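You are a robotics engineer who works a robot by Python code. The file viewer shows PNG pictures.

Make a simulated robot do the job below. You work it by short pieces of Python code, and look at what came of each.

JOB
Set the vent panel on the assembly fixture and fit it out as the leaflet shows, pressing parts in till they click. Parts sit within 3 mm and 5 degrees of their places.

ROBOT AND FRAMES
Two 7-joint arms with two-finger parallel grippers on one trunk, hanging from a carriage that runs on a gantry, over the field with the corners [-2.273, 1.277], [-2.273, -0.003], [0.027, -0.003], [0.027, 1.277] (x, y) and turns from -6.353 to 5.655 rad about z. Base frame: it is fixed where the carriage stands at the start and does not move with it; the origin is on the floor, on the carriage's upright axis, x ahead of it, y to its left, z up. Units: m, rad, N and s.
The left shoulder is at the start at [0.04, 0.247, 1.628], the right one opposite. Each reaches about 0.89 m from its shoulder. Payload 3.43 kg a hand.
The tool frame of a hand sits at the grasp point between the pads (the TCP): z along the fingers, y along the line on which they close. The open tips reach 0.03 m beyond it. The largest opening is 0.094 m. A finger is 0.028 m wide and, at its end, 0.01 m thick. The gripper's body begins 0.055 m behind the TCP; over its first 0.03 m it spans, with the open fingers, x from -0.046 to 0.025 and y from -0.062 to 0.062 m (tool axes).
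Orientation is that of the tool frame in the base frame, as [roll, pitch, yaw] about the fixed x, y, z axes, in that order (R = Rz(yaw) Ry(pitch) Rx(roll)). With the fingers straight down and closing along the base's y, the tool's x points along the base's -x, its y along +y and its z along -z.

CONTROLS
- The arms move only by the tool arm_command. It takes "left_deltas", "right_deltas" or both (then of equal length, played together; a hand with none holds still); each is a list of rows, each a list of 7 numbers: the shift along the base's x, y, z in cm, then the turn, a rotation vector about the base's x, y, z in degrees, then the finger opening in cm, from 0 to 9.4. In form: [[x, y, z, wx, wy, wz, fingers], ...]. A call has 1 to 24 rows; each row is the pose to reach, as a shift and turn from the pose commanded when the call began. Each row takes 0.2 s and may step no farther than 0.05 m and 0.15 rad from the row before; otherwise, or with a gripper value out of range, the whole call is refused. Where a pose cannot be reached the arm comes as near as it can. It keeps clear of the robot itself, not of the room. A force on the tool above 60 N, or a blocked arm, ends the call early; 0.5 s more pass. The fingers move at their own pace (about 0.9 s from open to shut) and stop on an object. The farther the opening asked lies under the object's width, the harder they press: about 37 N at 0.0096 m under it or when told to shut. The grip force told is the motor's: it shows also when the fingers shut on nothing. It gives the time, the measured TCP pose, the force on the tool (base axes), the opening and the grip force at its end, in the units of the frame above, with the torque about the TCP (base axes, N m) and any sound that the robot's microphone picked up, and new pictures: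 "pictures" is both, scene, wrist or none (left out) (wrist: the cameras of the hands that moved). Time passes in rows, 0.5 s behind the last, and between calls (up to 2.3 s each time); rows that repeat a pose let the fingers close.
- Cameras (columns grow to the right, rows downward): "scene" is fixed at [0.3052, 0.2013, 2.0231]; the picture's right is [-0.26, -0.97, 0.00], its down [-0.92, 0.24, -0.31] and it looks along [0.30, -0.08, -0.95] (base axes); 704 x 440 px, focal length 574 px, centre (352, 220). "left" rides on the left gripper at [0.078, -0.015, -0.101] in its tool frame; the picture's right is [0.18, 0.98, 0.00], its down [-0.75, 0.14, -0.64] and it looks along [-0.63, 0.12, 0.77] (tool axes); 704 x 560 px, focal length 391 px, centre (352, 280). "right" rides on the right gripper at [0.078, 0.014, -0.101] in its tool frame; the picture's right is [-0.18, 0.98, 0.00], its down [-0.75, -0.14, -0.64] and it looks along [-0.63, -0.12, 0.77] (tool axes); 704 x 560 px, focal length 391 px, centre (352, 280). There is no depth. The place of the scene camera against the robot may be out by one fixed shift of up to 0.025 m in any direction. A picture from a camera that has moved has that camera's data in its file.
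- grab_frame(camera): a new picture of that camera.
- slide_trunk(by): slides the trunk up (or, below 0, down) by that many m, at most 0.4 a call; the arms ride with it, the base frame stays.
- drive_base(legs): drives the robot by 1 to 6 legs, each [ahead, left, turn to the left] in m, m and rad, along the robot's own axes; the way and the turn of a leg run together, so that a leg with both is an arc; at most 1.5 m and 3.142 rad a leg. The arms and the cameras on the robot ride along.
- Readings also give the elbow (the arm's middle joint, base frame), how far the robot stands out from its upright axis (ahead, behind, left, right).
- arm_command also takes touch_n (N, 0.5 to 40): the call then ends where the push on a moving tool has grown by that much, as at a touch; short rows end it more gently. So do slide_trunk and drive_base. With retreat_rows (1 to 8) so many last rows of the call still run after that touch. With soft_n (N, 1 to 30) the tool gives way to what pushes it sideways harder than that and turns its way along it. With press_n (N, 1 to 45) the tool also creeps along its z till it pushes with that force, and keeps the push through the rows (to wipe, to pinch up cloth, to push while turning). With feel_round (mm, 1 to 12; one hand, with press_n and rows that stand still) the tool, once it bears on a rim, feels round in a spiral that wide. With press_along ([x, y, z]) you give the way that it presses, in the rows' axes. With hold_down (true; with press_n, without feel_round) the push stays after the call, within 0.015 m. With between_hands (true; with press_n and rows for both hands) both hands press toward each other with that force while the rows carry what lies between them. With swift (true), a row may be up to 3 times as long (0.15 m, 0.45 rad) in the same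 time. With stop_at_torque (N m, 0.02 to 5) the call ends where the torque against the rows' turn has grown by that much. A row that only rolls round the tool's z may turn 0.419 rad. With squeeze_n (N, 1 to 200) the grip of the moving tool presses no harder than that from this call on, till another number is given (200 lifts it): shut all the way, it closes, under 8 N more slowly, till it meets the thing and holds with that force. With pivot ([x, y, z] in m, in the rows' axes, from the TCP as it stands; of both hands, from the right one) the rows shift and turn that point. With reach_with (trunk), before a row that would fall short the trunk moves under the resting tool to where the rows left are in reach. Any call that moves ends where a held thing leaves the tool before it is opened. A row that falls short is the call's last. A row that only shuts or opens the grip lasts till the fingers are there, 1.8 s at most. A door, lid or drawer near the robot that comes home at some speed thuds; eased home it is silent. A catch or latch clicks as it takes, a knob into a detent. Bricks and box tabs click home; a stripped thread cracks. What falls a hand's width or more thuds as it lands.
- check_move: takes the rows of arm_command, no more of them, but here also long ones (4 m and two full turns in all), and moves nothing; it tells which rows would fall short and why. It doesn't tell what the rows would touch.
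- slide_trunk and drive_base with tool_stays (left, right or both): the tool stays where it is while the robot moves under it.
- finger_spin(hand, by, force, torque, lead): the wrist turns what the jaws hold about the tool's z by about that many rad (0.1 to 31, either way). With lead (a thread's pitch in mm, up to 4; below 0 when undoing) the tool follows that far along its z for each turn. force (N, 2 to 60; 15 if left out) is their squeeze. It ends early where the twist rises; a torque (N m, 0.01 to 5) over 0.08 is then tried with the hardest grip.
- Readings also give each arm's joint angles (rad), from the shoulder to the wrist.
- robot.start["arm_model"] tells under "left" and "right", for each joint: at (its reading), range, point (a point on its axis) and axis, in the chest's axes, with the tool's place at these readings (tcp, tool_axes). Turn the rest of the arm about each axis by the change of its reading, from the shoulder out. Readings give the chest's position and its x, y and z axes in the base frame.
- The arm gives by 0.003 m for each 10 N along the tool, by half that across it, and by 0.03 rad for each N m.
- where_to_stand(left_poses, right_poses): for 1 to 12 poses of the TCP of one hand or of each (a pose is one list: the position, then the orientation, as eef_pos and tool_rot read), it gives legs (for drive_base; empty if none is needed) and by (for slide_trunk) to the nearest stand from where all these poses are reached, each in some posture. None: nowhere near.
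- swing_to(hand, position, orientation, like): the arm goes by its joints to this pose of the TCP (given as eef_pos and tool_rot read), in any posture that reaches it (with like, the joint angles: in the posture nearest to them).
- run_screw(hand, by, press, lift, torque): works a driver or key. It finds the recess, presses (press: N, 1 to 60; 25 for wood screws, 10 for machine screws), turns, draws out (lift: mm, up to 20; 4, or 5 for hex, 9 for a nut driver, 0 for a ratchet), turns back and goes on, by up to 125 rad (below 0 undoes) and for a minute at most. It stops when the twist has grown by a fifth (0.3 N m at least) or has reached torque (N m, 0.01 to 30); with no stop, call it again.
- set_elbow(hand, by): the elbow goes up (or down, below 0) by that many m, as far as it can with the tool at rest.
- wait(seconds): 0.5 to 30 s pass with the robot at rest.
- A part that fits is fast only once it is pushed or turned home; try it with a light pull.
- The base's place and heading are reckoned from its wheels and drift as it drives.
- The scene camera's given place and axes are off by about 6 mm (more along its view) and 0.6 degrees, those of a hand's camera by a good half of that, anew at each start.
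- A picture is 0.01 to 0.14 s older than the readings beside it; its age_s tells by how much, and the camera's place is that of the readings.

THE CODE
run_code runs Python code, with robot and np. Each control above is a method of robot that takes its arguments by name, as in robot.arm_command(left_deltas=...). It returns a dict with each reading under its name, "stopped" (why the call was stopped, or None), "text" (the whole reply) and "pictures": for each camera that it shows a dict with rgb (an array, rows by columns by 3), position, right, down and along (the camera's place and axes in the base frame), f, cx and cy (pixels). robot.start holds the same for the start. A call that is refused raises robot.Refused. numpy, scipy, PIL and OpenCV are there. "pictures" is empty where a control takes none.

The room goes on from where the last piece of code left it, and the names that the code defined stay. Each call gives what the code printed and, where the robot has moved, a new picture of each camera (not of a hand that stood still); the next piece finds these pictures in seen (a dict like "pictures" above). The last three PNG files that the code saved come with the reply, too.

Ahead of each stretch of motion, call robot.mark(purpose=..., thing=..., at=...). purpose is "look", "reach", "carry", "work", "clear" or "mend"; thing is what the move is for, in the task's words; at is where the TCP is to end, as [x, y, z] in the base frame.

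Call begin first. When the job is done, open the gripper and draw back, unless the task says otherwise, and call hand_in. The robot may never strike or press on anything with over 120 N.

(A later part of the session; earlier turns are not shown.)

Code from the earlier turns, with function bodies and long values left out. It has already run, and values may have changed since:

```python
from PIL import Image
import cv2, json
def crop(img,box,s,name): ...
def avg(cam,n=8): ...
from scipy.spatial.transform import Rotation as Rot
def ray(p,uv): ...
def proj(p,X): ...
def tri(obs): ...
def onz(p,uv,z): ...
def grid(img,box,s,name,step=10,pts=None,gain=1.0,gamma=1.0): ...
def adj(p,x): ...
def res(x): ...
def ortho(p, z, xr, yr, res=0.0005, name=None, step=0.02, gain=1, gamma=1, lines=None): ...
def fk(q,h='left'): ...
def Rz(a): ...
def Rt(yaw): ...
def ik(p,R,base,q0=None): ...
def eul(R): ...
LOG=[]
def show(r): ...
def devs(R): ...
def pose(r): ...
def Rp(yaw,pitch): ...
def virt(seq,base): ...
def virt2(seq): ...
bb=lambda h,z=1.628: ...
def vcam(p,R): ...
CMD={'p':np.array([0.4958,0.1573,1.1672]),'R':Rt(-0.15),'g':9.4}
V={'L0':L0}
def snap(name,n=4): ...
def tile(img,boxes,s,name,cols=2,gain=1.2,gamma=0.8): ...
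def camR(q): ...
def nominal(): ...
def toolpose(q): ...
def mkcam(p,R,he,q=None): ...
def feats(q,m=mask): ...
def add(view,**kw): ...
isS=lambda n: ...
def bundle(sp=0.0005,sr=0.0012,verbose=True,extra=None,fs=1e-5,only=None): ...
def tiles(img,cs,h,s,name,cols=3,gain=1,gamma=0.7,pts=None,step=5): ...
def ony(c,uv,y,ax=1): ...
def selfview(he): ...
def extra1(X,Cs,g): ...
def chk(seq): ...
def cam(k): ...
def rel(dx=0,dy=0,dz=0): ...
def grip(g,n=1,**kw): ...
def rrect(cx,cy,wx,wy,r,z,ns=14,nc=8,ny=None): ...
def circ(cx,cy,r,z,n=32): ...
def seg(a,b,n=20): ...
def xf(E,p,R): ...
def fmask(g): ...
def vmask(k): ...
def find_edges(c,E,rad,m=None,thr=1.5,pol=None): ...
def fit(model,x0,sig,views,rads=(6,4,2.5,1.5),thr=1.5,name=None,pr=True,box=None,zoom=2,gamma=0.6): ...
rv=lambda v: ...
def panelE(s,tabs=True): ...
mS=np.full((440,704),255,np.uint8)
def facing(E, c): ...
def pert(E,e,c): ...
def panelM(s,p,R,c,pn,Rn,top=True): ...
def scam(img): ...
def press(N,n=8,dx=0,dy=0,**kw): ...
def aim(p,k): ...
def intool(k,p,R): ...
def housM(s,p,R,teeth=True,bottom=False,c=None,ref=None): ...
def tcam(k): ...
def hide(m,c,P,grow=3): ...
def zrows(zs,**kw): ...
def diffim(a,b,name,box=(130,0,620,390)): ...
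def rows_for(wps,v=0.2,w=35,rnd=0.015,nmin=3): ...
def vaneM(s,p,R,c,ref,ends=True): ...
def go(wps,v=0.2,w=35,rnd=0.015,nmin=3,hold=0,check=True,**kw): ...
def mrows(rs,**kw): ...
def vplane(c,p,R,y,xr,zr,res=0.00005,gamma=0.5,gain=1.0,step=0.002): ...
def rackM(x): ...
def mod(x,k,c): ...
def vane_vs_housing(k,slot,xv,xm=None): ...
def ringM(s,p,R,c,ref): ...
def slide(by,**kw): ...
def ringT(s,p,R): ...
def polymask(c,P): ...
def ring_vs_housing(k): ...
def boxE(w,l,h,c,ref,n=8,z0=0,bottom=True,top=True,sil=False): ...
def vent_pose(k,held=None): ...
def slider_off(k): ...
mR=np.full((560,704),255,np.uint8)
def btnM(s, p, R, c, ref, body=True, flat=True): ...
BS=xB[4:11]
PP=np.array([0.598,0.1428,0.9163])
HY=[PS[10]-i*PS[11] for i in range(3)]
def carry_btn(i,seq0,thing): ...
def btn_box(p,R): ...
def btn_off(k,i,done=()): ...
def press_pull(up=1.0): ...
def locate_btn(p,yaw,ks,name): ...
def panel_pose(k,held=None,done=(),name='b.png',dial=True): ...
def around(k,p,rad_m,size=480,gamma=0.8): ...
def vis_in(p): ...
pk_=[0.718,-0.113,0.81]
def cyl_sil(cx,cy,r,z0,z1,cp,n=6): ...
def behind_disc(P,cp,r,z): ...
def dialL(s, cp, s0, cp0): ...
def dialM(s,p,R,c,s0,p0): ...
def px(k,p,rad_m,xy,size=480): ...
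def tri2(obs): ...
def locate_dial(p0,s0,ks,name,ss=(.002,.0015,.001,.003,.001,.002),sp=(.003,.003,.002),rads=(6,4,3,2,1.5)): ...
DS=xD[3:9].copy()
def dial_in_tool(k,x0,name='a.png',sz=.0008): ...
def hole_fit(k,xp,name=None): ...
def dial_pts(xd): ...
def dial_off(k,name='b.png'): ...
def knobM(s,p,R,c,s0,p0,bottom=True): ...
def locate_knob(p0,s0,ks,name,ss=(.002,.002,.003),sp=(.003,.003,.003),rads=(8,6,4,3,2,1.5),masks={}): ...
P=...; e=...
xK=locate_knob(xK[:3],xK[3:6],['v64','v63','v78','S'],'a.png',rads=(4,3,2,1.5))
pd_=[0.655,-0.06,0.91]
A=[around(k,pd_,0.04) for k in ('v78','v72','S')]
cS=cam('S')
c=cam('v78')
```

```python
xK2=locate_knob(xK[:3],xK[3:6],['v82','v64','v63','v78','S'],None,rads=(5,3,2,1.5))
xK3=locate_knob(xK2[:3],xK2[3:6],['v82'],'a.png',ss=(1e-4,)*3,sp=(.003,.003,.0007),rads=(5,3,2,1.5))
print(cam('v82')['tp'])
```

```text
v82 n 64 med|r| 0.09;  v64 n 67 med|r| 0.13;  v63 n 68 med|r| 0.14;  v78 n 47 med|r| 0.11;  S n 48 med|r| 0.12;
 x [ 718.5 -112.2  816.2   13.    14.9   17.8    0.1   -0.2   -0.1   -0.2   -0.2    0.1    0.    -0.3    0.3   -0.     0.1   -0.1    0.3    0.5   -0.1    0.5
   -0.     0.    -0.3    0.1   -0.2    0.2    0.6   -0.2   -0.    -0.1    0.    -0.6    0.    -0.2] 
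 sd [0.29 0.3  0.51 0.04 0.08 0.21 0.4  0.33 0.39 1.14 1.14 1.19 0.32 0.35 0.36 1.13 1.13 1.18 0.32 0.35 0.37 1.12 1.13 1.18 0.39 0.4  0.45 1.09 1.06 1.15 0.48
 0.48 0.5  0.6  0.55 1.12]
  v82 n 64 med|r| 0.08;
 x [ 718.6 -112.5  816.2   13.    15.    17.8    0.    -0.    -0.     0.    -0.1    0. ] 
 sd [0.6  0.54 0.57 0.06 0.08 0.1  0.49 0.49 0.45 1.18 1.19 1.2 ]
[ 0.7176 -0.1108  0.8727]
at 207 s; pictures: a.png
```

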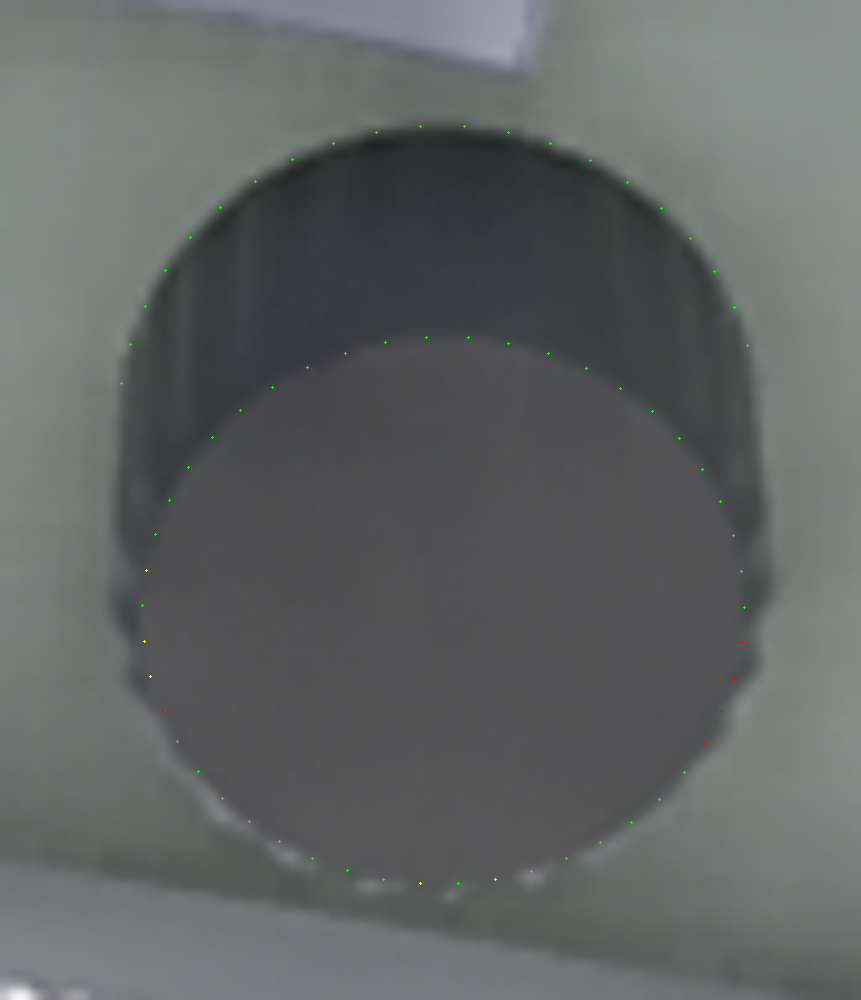

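```python
r=go([(np.array([0.7196,-0.113,0.835]),None,None)],v=0.05,rnd=0,touch_n=4)
print(r['stopped'])
snap('v83');c=cam('v83');print(c['tp'])
KS=xK3[3:6].copy()
def knob_in_tool(k,x0,name='a.png',sz=.0008):
    p0=np.array(x0[:3])
    return fit(lambda x,k_,c:knobM(KS,x[:3],rv(x[3:6]),c,KS,p0),x0,[.003,.003,sz,.03,.01,1e-5],{k:(tcam(k),vmask(k))},rads=(6,4,2.5,1.5),name=name,gamma=0.6,thr=0.8)
if not r['stopped'] and abs(c['tp'][1]+0.1122)<0.002:
    r=grip(0);snap('v84');xk=knob_in_tool('v84',[0,0,0.8162-c['tp'][2],0,0,0])
```

```text
time_s: 209.1 | left_eef_pos: [0.718, -0.1126, 0.8348] | left_force: [-0.3, -0.8, 0.0] | left_wrist_torque: [-0.01, 0.04, -0.01] | left_grip_width: 0.0471 | left_gripper_force: 0.0 | left_joint angles: [0.26, 0.354, 0.579, 0.93, -0.571, -1.302, -2.149] | left joints allow a turn about the tool's z of: [2.967, -6.283] | robot x, y, heading: [0.0224, 0.0039, -1.083] | chest position: [0.0223, 0.0027, 1.4339]
   rot dev (deg, about base x,y / yaw): [  -0.21   -0.   -179.37]
   cmd [ 0.7196 -0.113   0.835 ] meas-cmd mm [-1.6  0.4 -0.2]
None
[ 0.7181 -0.1124  0.8348]
time_s: 210.1 | left_eef_pos: [0.7177, -0.1125, 0.8346] | left_force: [0.1, -0.1, 0.5] | left_mean force: [-0.04, 0.11, 0.07] | left_wrist_torque: [0.02, -0.01, -0.01] | left_grip_width: 0.0282 | left_gripper_force: 36.9 | left_joint angles: [0.26, 0.354, 0.579, 0.93, -0.571, -1.302, -2.149] | left joints allow a turn about the tool's z of: [2.967, -6.283] | robot x, y, heading: [0.0224, 0.0039, -1.083] | chest position: [0.0223, 0.0027, 1.4338]
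   rot dev (deg, about base x,y / yaw): [  -0.21   -0.   -179.37]
  v84 n 48 med|r| 0.11;
 x [  0.2   0.5 -18.4   3.6   1.4   0. ] 
 sd [0.09 0.19 0.33 5.38 6.66 0.01]
at 210 s; pictures: scene, left, a.png
```

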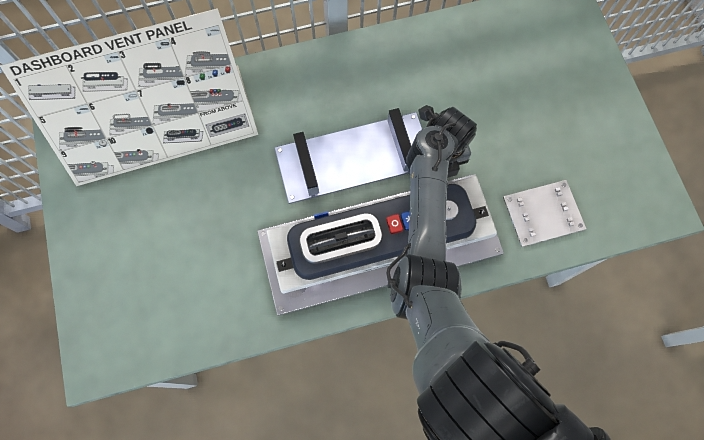

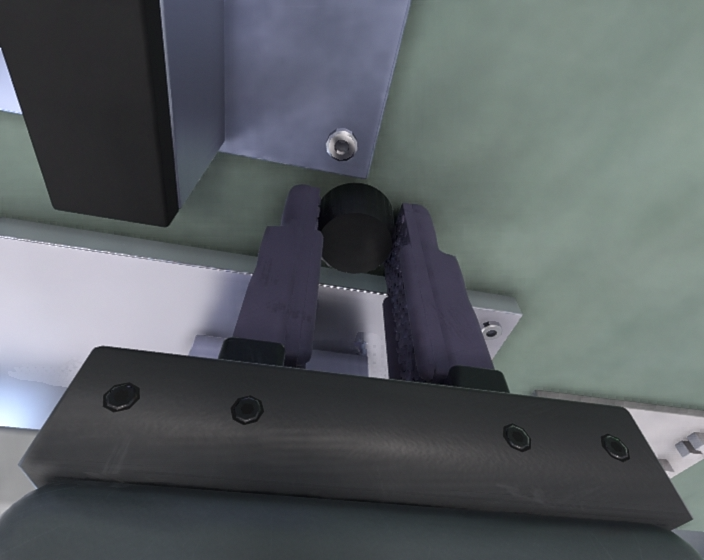

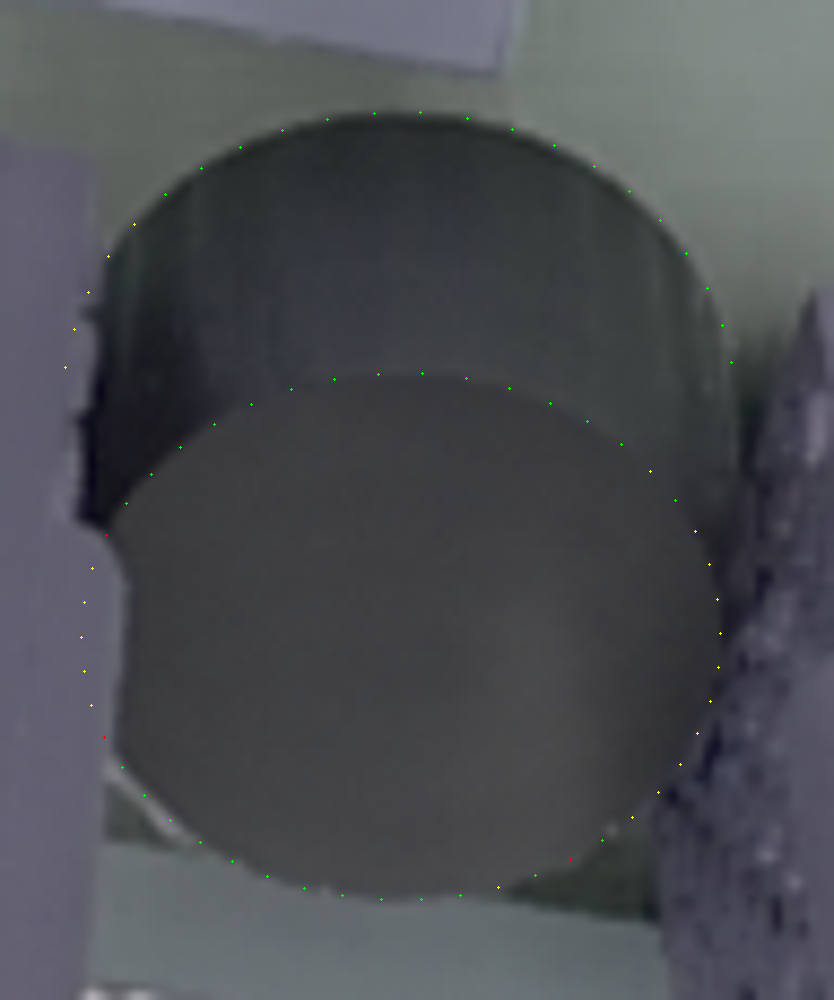

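```python
s0=DS.copy();s0[2]=0.004;s0[3]=0.003
p0=np.array([0.598,-0.0785,0.925])
pD=fit(lambda x,k,c:dialM(s0,x[:3],np.eye(3),c,s0,p0),p0,[.003,.003,.0007],{'v81':(cam('v81'),vmask('v81'))},rads=(5,3,2,1.5))
B=Rt(-179.5)@Rt(-90).T;tgt=pD-B@[xk[0],xk[1],0];zh=pD[2]+0.0129+0.0362+0.007;print(tgt,zh)
robot.mark(purpose='carry',thing='knob',at=[tgt[0],tgt[1],pD[2]+0.037])
r=go([(np.array([0.720,-0.113,0.985]),None,None),(np.array([tgt[0]+0.005,tgt[1]-0.001,zh+0.013]),None,None),(np.array([tgt[0]+0.0005,tgt[1]-0.0005,zh]),None,None)],v=0.15,rnd=0.012)
snap('v85')
```

```text
v81 n 92 med|r| 0.13;
 x [597.8 -77.7 924.4] 
 sd [0.04 0.13 0.22]
[ 0.5973 -0.0775  0.9244] 0.9804729360114022
time_s: 212.8 | left_eef_pos: [0.5978, -0.0785, 0.9819] | left_force: [-0.2, -0.1, 1.6] | left_wrist_torque: [-0.02, 0.0, 0.01] | left_grip_width: 0.0282 | left_gripper_force: 36.8 | left_joint angles: [0.204, -0.175, 1.012, 1.861, -0.822, -1.932, -2.257] | left joints allow a turn about the tool's z of: [0.873, -1.92] | robot x, y, heading: [0.0224, 0.0039, -1.083] | chest position: [0.0222, 0.0028, 1.4339]
   rot dev (deg, about base x,y / yaw): [  -0.21   -0.   -179.37]
   cmd [ 0.5978 -0.078   0.9805] meas-cmd mm [ 0.  -0.5  1.4]
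at 213 s; pictures: scene, left
```

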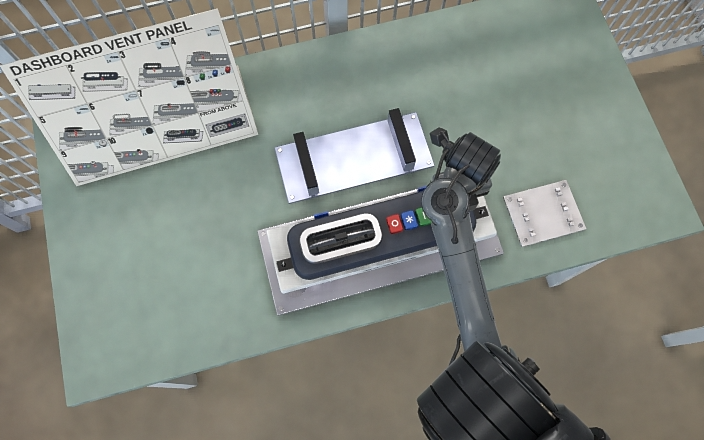

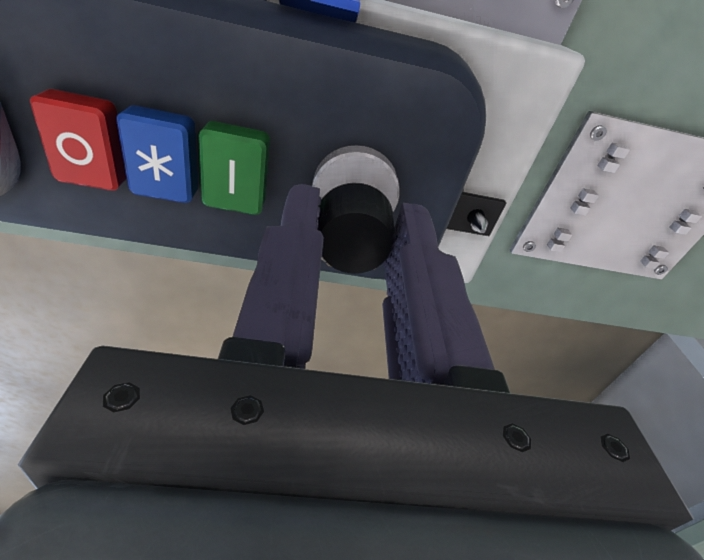

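```python
xk=knob_in_tool('v85',list(xk),name=None,sz=.0003)
def knob_pts(xk): return xf(np.vstack([circ(0,0,.014,0,16),circ(0,0,.015,-KS[2],16)]),xk[:3],rv(xk[3:]))[:,:3]
def knob_off(k,name='b.png',sz=.001):
    c=cam(k);m=hide(vmask(k),tcam(k),knob_pts(xk),2)
    p=fit(lambda x,k_,c_:dialM(s0,x[:3],np.eye(3),c_,s0,pD),pD,[.003,.003,sz],{k:(c,m)},rads=(4,3,2,1.5),name=name,gamma=.8)
    B=c['tR']@Rt(-90).T;d=c['tp']+B@(xk[:3]+rv(xk[3:])@[0,0,-KS[2]])-p
    print('knob bottom minus disc edge top mm',(d*1000).round(2),Rot.from_matrix(B@rv(xk[3:])@Rz(90)).as_rotvec(degrees=True).round(2));return d*1000
d=knob_off('v85');knob_off('v85',None,sz=.0001)
```

```text
v85 n 48 med|r| 0.06;
 x [  0.2   0.4 -18.6   4.1   2.2  -0. ] 
 sd [0.08 0.14 0.23 5.21 6.55 0.01]
  v85 n 44 med|r| 0.12;
 x [597.6 -78.9 924.1] 
 sd [0.25 0.1  0.69]
knob bottom minus disc edge top mm [ 0.81  0.75 21.11] [-0.06 -0.21  0.59]
  v85 n 44 med|r| 0.12;
 x [597.7 -78.9 924.4] 
 sd [0.07 0.07 0.1 ]
knob bottom minus disc edge top mm [ 0.73  0.73 20.88] [-0.06 -0.21  0.59]
at 213 s; pictures: b.png
```

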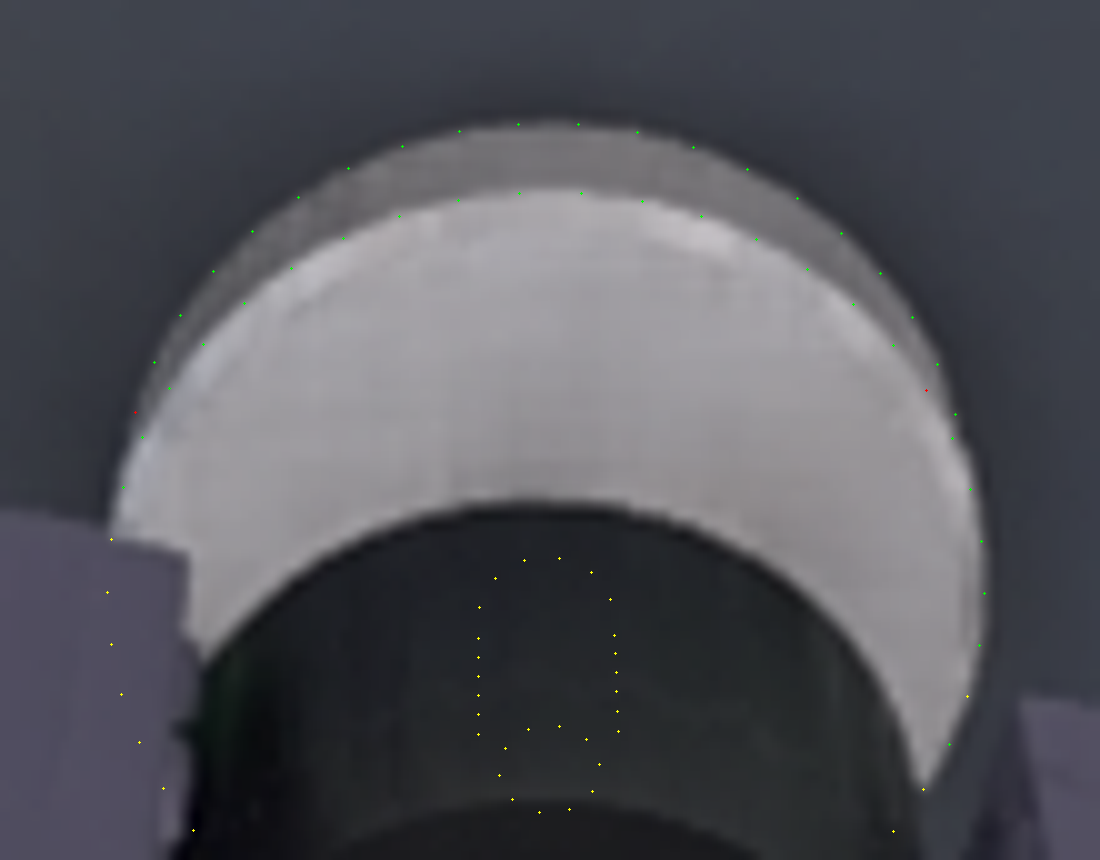

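```python
robot.mark(purpose='work',thing='knob',at=list(rel(-0.5,-0.7,-19.5)))
r=go([(rel(-0.5,-0.7,-4),None,None),(rel(-0.5,-0.7,-22),None,None)],v=0.016,rnd=0,touch_n=5)
print(r['stopped'],'snap' in r['text'])
snap('v86');xk=knob_in_tool('v86',list(xk),name=None,sz=.0005);d=knob_off('v86')
```

```text
time_s: 215.3 | left_eef_pos: [0.5968, -0.0793, 0.9614] | left_force: [-0.3, -0.4, 0.6] | left_wrist_torque: [0.0, 0.02, -0.01] | left_grip_width: 0.0282 | left_gripper_force: 36.7 | left_joint angles: [0.166, -0.155, 0.984, 1.812, -0.831, -1.869, -2.215] | left joints allow a turn about the tool's z of: [1.047, -2.094] | robot x, y, heading: [0.0224, 0.0039, -1.083] | chest position: [0.0222, 0.0027, 1.4338] | heard: snap | stopped in row 9 (left hand): the force on the tool changed by as much as was asked; the commanded pose now lies on the row's line, as far along as the tool got
   rot dev (deg, about base x,y / yaw): [  -0.21   -0.   -179.37]
   cmd [ 0.5973 -0.0787  0.9614] meas-cmd mm [-0.5 -0.6 -0. ]
stopped in row 9 (left hand): the force on the tool changed by as much as was asked; the commanded pose now lies on the row's line, as far along as the tool got True
  v86 n 50 med|r| 0.07;
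 x [  0.2   0.4 -18.5   5.2   2.1  -0. ] 
 sd [0.09 0.16 0.26 5.09 6.67 0.01]
  v86 n 32 med|r| 0.1;
 x [597.6 -79.7 924.3] 
 sd [0.35 0.13 0.86]
knob bottom minus disc edge top mm [-0.41 -0.08  0.53] [-0.1  -0.3   0.61]
at 215 s; pictures: scene, left, b.png
```

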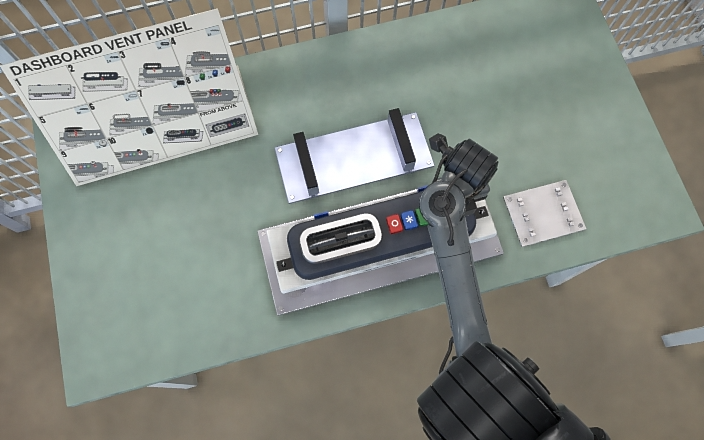

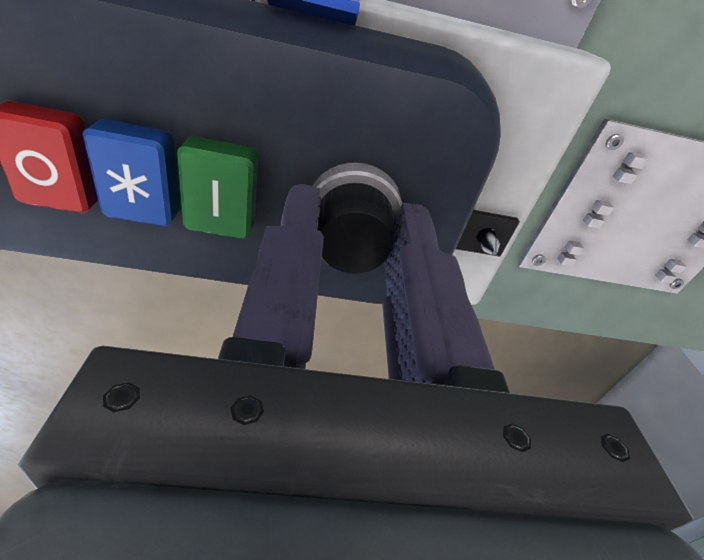

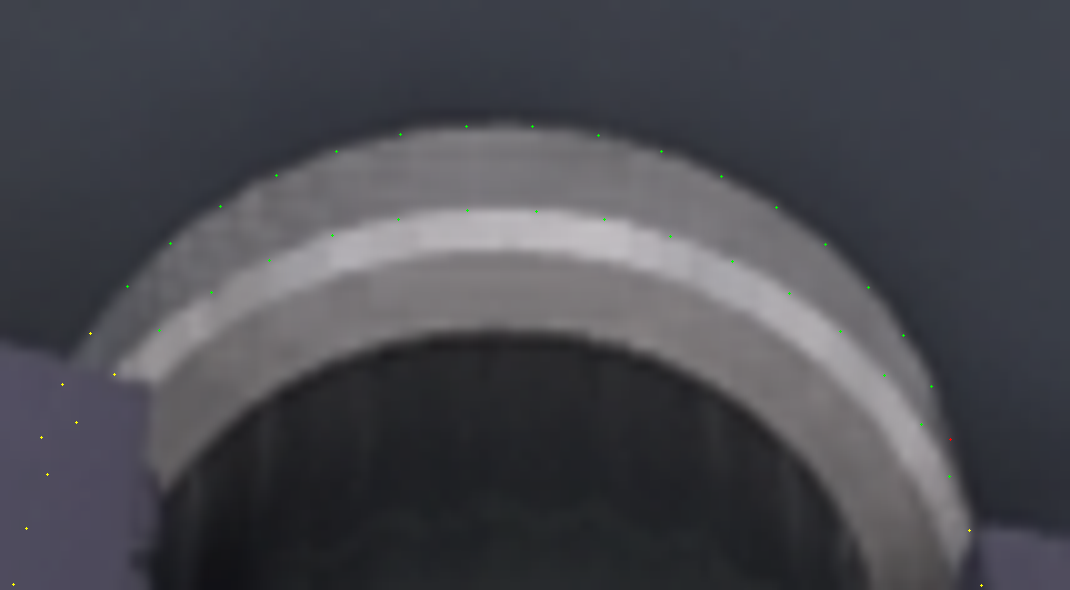

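```python
r=mrows([(0,0,-1.5),(-0.3,0,-2.6),(0,0,-0.8),(0,0,1.4),(0,0,1.4),(0,0,1.4)])
snap('v87');d=knob_off('v87',None)
a=cam('v86')['rgb'].astype(float);b=cam('v87')['rgb'].astype(float)
for nm,bx in (('dial rim',(325,150,395,190)),('buttons',(80,110,270,250)),('rack',(520,110,700,300))):
    A=a[bx[1]:bx[3],bx[0]:bx[2]].mean(2).astype(np.float32);B_=b[bx[1]:bx[3],bx[0]:bx[2]].mean(2).astype(np.float32)
    W=np.eye(2,3,dtype=np.float32);print(nm,cv2.findTransformECC(A,B_,W,cv2.MOTION_TRANSLATION)[1][:,2])
```

```text
time_s: 216.5 | left_eef_pos: [0.5968, -0.0793, 0.9614] | left_force: [0.3, 0.3, 0.2] | left_mean force: [-0.07, 0.3, -0.03] | left_wrist_torque: [0.0, 0.04, -0.01] | left_grip_width: 0.0282 | left_gripper_force: 36.8 | left_joint angles: [0.166, -0.155, 0.984, 1.813, -0.831, -1.869, -2.215] | left joints allow a turn about the tool's z of: [1.047, -2.094] | robot x, y, heading: [0.0224, 0.0039, -1.083] | chest position: [0.0223, 0.0027, 1.4338]
   rot dev (deg, about base x,y / yaw): [  -0.21   -0.   -179.37]
   cmd [ 0.5973 -0.0787  0.9628]
  v87 n 32 med|r| 0.1;
 x [597.7 -79.7 924.3] 
 sd [0.35 0.13 0.86]
knob bottom minus disc edge top mm [-0.41 -0.08  0.53] [-0.1  -0.31  0.61]
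dial rim [-0.0279 -0.0028]
buttons [-0.0295 -0.0454]
rack [-0.0799  0.0684]
at 217 s; pictures: scene
```

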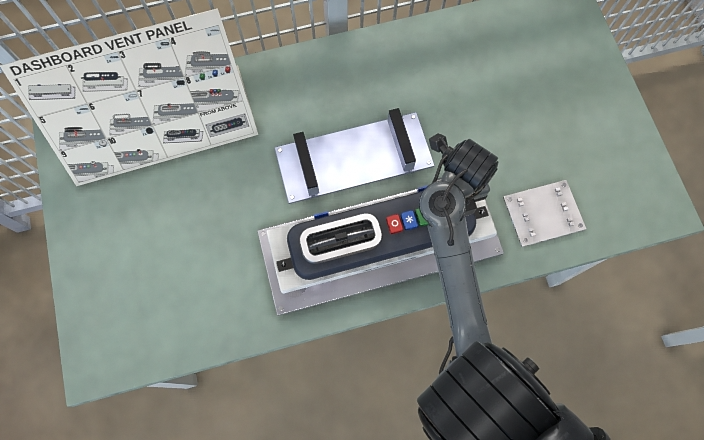

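```python
r=mrows([(0,0,1.2)]*3)
snap('v88');d=knob_off('v88',None)
b=cam('v88')['rgb'].astype(float)
for nm,bx in (('dial rim',(325,150,395,182)),('buttons',(80,110,270,250)),('rack',(520,110,700,300))):
    A=a[bx[1]:bx[3],bx[0]:bx[2]].mean(2).astype(np.float32);B_=b[bx[1]:bx[3],bx[0]:bx[2]].mean(2).astype(np.float32)
    W=np.eye(2,3,dtype=np.float32);print(nm,cv2.findTransformECC(A,B_,W,cv2.MOTION_TRANSLATION)[1][:,2])
```

```text
time_s: 217.2 | left_eef_pos: [0.5969, -0.0796, 0.9629] | left_force: [0.4, 1.2, -2.6] | left_mean force: [0.19, -0.66, -2.49] | left_wrist_torque: [-0.01, 0.01, -0.03] | left_grip_width: 0.0282 | left_gripper_force: 37.0 | left_joint angles: [0.168, -0.157, 0.988, 1.815, -0.831, -1.874, -2.218] | left joints allow a turn about the tool's z of: [1.047, -2.094] | robot x, y, heading: [0.0224, 0.0039, -1.083] | chest position: [0.0222, 0.0027, 1.4338]
   rot dev (deg, about base x,y / yaw): [  -0.21    0.11 -179.37]
   cmd [ 0.5973 -0.0787  0.964 ]
  v88 n 32 med|r| 0.09;
 x [597.1 -79.4 924.7] 
 sd [0.36 0.14 0.88]
knob bottom minus disc edge top mm [0.22 0.09 2.09] [-0.13 -0.2   0.55]
dial rim [-0.0316 -0.0274]
buttons [ 0.1544 -0.5294]
rack [-0.4964 -1.3029]
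at 217 s; pictures: scene
```

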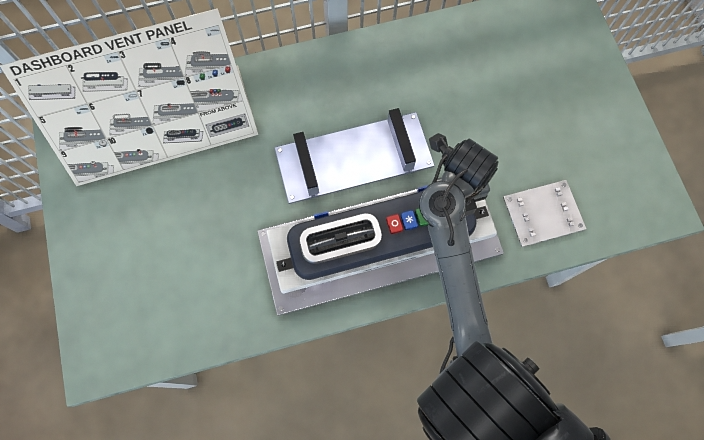

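```python
end=np.array([0.65,-0.26,1.04])
t=chk([(np.array([0.5973,-0.0787,1.0]),Rt(-179.5)),(end,Rt(-179.5))]);print(t)
assert 'every' in t
robot.mark(purpose='clear',thing='knob',at=list(end))
r=show(robot.arm_command(left_deltas=[[0,0,-0.26,0,0,0,0]]));CMD['p']=CMD['p']+[0,0,-0.0026]
grip(4.6)
snap('v89')
go([(np.array([0.5973,-0.0787,1.0]),None,None),(end,None,7.0)],v=0.17,rnd=0.012)
snap('v90')
Sf=avg('scene',12)
crop(np.clip(Sf,0,255),(250,160,520,320),5.5,'a.png')
```

```text
every row is in reach
time_s: 217.6 | left_eef_pos: [0.5967, -0.0789, 0.962] | left_force: [0.2, -0.1, -2.2] | left_wrist_torque: [-0.01, -0.01, 0.01] | left_grip_width: 0.0282 | left_gripper_force: 37.2 | left_joint angles: [0.166, -0.155, 0.986, 1.813, -0.831, -1.869, -2.217] | left joints allow a turn about the tool's z of: [1.047, -2.094] | robot x, y, heading: [0.0224, 0.0039, -1.083] | chest position: [0.0221, 0.0026, 1.4339]
   rot dev (deg, about base x,y / yaw): [  -0.26   -0.06 -179.43]
time_s: 218.5 | left_eef_pos: [0.5959, -0.0775, 0.9611] | left_force: [-0.1, -0.5, -0.5] | left_mean force: [-0.27, -1.13, -0.38] | left_wrist_torque: [0.01, 0.03, -0.03] | left_grip_width: 0.0463 | left_gripper_force: 0.1 | left_joint angles: [0.166, -0.157, 0.99, 1.815, -0.831, -1.869, -2.22] | left joints allow a turn about the tool's z of: [1.047, -2.094] | robot x, y, heading: [0.0224, 0.0039, -1.083] | chest position: [0.0223, 0.0027, 1.4339] | heard: pop
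   rot dev (deg, about base x,y / yaw): [  -0.26   -0.06 -179.37]
time_s: 220.9 | left_eef_pos: [0.6476, -0.2607, 1.0373] | left_force: [-0.3, 0.1, 0.6] | left_wrist_torque: [-0.02, -0.01, -0.02] | left_grip_width: 0.0703 | left_gripper_force: 0.1 | left_joint angles: [0.496, 0.04, 0.611, 1.429, -0.705, -1.95, -1.944] | left joints allow a turn about the tool's z of: [1.222, -1.571] | robot x, y, heading: [0.0224, 0.0039, -1.083] | chest position: [0.0223, 0.0027, 1.4339] | heard: snap
   rot dev (deg, about base x,y / yaw): [  -0.15    0.06 -179.37]
   cmd [ 0.65 -0.26  1.04] meas-cmd mm [-2.4 -0.7 -2.7]
Traceback (most recent call last):
  File "code122", line 11, in <module>
    crop(np.clip(Sf,0,255),(250,160,520,320),5.5,'a.png')
         ~~~~~~~^^^^^^^^^^
TypeError: '>=' not supported between instances of 'dict' and 'int'
at 221 s; pictures: scene, left
```

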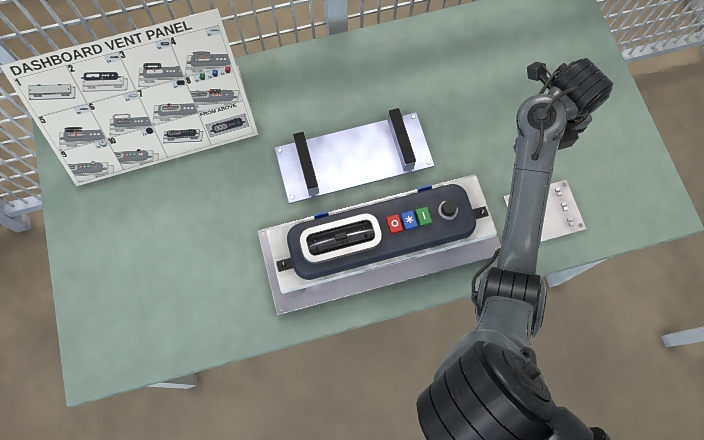

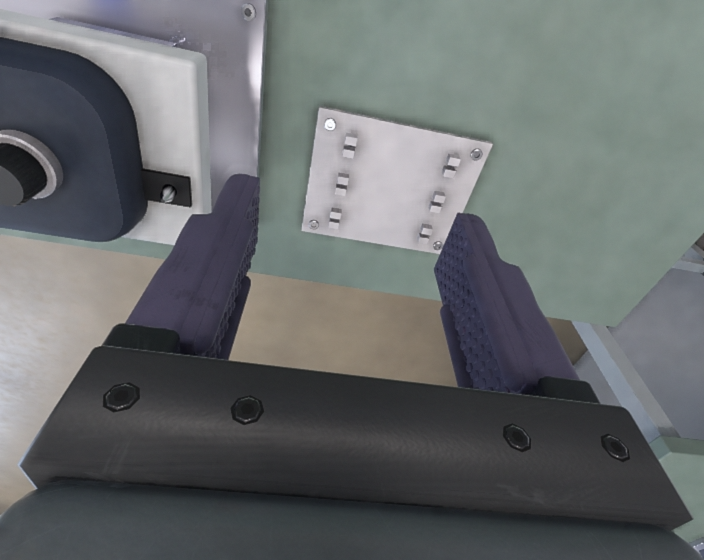

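```python
for L in LOG:
    h=[l for l in L['text'].split('\n') if 'heard' in l]
    if h: print(L.get('time_s'),np.round(L['left_eef_pos'],4),L.get('left_grip_width'),h)
print(LOG[-2]['text']);print('----');print(LOG[-1]['text'])
ims=[]
for k in ('v86','v88','v89'):
    a_=(255*(np.clip(cam(k)['rgb'],0,255)/255)**0.6).astype(np.uint8)[120:300,160:540]
    ims.append(cv2.resize(a_,None,fx=3,fy=3,interpolation=cv2.INTER_CUBIC))
Image.fromarray(np.vstack(ims)).save('b.png')
crop(np.clip(Sf['rgb'],0,255),(250,160,520,320),5.5,'a.png')
```

```text
51.5 [0.5975 0.142  0.9519] 0.0547 ['heard: snap']
117.8 [0.5974 0.144  0.9514] 0.0729 ['heard: snap']
135.2 [0.5971 0.145  0.9671] 0.0098 ['heard: snap']
152.6 [0.5975 0.0025 0.9499] 0.0327 ['heard: snap']
169.6 [0.598  0.0339 0.9508] 0.0328 ['heard: snap']
188.1 [ 0.5972 -0.0274  0.9498] 0.0329 ['heard: snap']
200.6 [ 0.5982 -0.0786  0.9485] 0.0363 ['heard: snap']
215.3 [ 0.5968 -0.0793  0.9614] 0.0282 ['heard: snap']
218.5 [ 0.5959 -0.0775  0.9611] 0.0463 ['heard: pop']
220.9 [ 0.6476 -0.2607  1.0373] 0.0703 ['heard: snap']
time_s: 218.5
left_eef_pos: [0.5959, -0.0775, 0.9611]
left_tool_rot: [3.137, -0.001, 0.011]
left_force: [-0.1, -0.5, -0.5]
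left_mean force: [-0.27, -1.13, -0.38]
left_wrist_torque: [0.01, 0.03, -0.03]
left_grip_width: 0.0463
left_gripper_force: 0.1
left_joint angles: [0.166, -0.157, 0.99, 1.815, -0.831, -1.869, -2.22]
left_elbow: [0.2692, 0.0047, 1.1018]
right_eef_pos: [-0.2958, -0.5314, 0.8908]
right_tool_rot: [3.14, -0.001, 2.058]
right_force: [0.6, -0.1, 0.5]
right_mean force: [0.23, -0.19, 0.11]
right_wrist_torque: [0.0, -0.02, 0.01]
right_grip_width: 0.094
right_gripper_force: 0.1
right_joint angles: [0.012, 0.021, 0.745, 1.595, 0.166, -1.618, -0.909]
right_elbow: [-0.1903, -0.1847, 1.0923]
left joints allow a turn about the tool's z of: [1.047, -2.094]
trunk travel left (down, up): [-0.586, 0.195]
robot x, y, heading: [0.0224, 0.0039, -1.083]
stands out: [0.394, 0.094, 0.571, 0.591]
chest position: [0.0223, 0.0027, 1.4339]
chest axes: [[0.4676, -0.8839, 0.0], [0.8839, 0.4676, 0.0], [0.0, 0.0, 1.0]]
heard: pop
----
time_s: 220.9
left_eef_pos: [0.6476, -0.2607, 1.0373]
left_tool_rot: [3.139, 0.001, 0.011]
left_force: [-0.3, 0.1, 0.6]
left_wrist_torque: [-0.02, -0.01, -0.02]
left_grip_width: 0.0703
left_gripper_force: 0.1
left_joint angles: [0.496, 0.04, 0.611, 1.429, -0.705, -1.95, -1.944]
left_elbow: [0.3717, -0.0634, 1.1481]
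right_eef_pos: [-0.2959, -0.5313, 0.8908]
right_tool_rot: [3.14, -0.001, 2.058]
right_force: [-0.6, 0.6, 0.3]
right_wrist_torque: [0.03, 0.01, 0.01]
right_grip_width: 0.094
right_gripper_force: 0.1
right_joint angles: [0.012, 0.021, 0.745, 1.595, 0.166, -1.618, -0.909]
right_elbow: [-0.1903, -0.1847, 1.0923]
left joints allow a turn about the tool's z of: [1.222, -1.571]
trunk travel left (down, up): [-0.586, 0.195]
robot x, y, heading: [0.0224, 0.0039, -1.083]
stands out: [0.579, 0.094, 0.532, 0.591]
chest position: [0.0223, 0.0027, 1.4339]
chest axes: [[0.4676, -0.884, 0.0], [0.884, 0.4676, 0.0], [0.0, 0.0, 1.0]]
heard: snap
at 221 s; pictures: b.png, a.png
```

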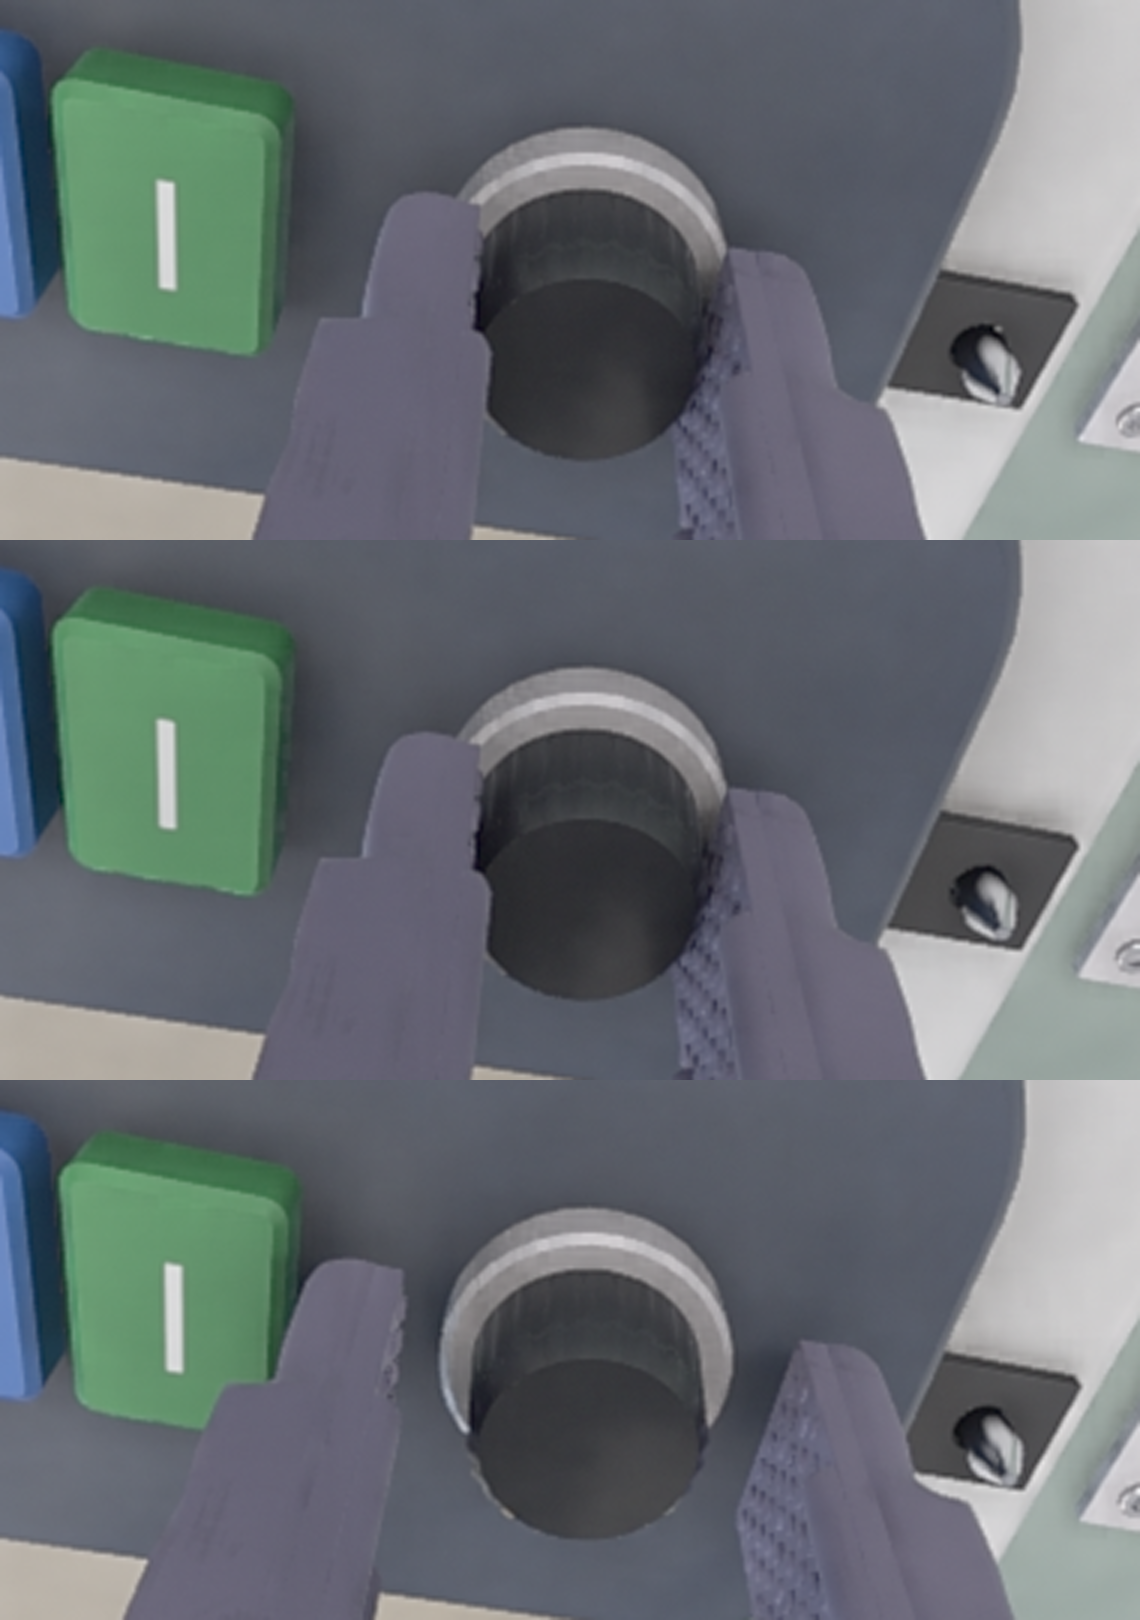

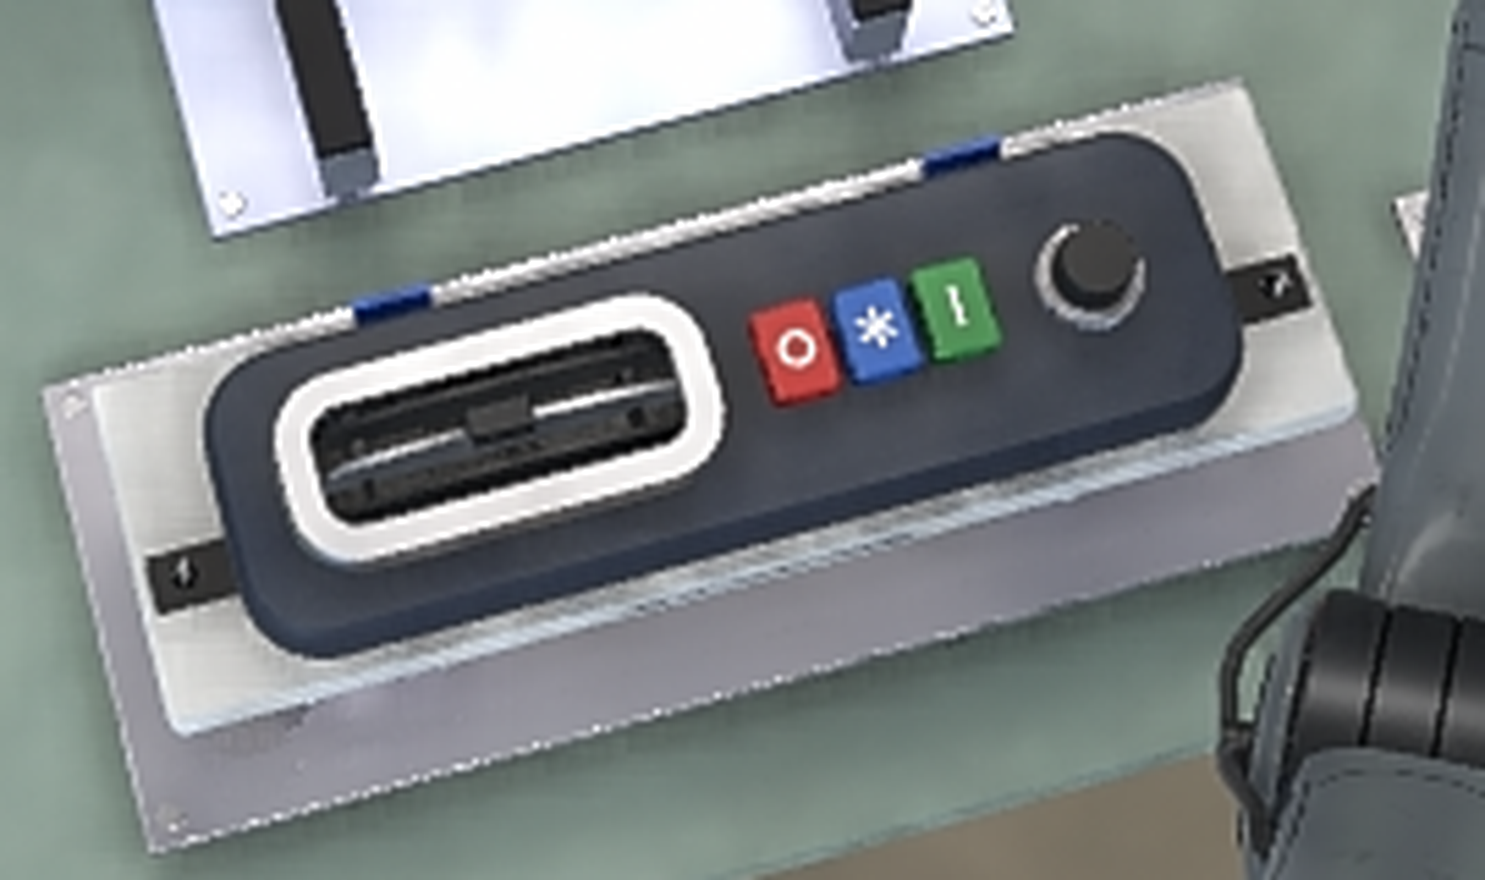

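```python
def btn_xy(k,i):
    c=cam(k);p0=PP+[0,HY[i]+0.001,.0119]
    return fit(lambda x,k_,c_:btnM(BS,x[:3],np.eye(3),c_,(p0,np.eye(3)),False),p0,[.003,.003,1e-5],{k:(c,vmask(k))},rads=(5,3,2,1.5),pr=False)
def dial_xy(k,kp=None,name=None):
    c=cam(k);m=vmask(k)
    m=hide(m,tcam(k),knob_pts(xk),2) if kp is None else hide(m,c,knob_pts(np.r_[kp,0,0,0]),2)
    return fit(lambda x,k_,c_:dialM(s0,x[:3],np.eye(3),c_,s0,pD),pD-[0,.001,0],[.003,.003,1e-5],{k:(c,m)},rads=(4,3,2,1.5),pr=False,name=name)
def knob_xy(k,name=None,sz=1e-5):
    c=cam(k);p0=pD+[0,-.001,0.0186]
    return fit(lambda x,k_,c_:knobM(KS,x[:3],np.eye(3),c_,KS,p0),p0,[.003,.003,sz],{k:(c,vmask(k))},rads=(5,3,2,1.5),thr=0.8,pr=False,name=name)
for k in ('v85','v86','v87','v88','v89'):
    Bs=[btn_xy(k,i) for i in range(3)];kp=knob_xy(k) if k!='v85' else None
    dp=dial_xy(k,kp)
    print(k,'red-blue',((Bs[0]-Bs[1])*1000).round(2)[:2],'green-blue',((Bs[2]-Bs[1])*1000).round(2)[:2],'dial-blue',((dp-Bs[1])*1000).round(2)[:2],'knob-dial',None if kp is None else ((kp-dp)*1000).round(2)[:2],'dial',(dp*1000).round(1))
kp=knob_xy('v90','a.png');dp=dial_xy('v90',kp,'b.png');print('v90 knob-dial',((kp-dp)*1000).round(2),dp)
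```

```text
v85 red-blue [ 0.02 29.65] green-blue [  0.01 -29.61] dial-blue [ -0.01 -81.15] knob-dial None dial [597.7 -78.9 924.4]
v86 red-blue [-0.01 31.45] green-blue [  0.02 -29.76] dial-blue [  0.1  -81.56] knob-dial [-0.33 -0.01] dial [597.7 -79.7 924.4]
v87 red-blue [-0.01 31.45] green-blue [  0.03 -29.76] dial-blue [  0.09 -81.56] knob-dial [-0.32 -0.01] dial [597.7 -79.7 924.4]
v88 red-blue [ 0.08 30.13] green-blue [ -0.08 -30.21] dial-blue [ -0.11 -82.6 ] knob-dial [-0.61 -0.06] dial [596.9 -79.5 924.4]
v89 red-blue [ 0.03 29.72] green-blue [ -0.02 -29.8 ] dial-blue [  0.19 -80.69] knob-dial [-0.28 -0.1 ] dial [597.8 -78.  924.4]
v90 knob-dial [-0.31  0.36 18.6 ] [ 0.5981 -0.0796  0.9244]
at 221 s; pictures: a.png, b.png
```

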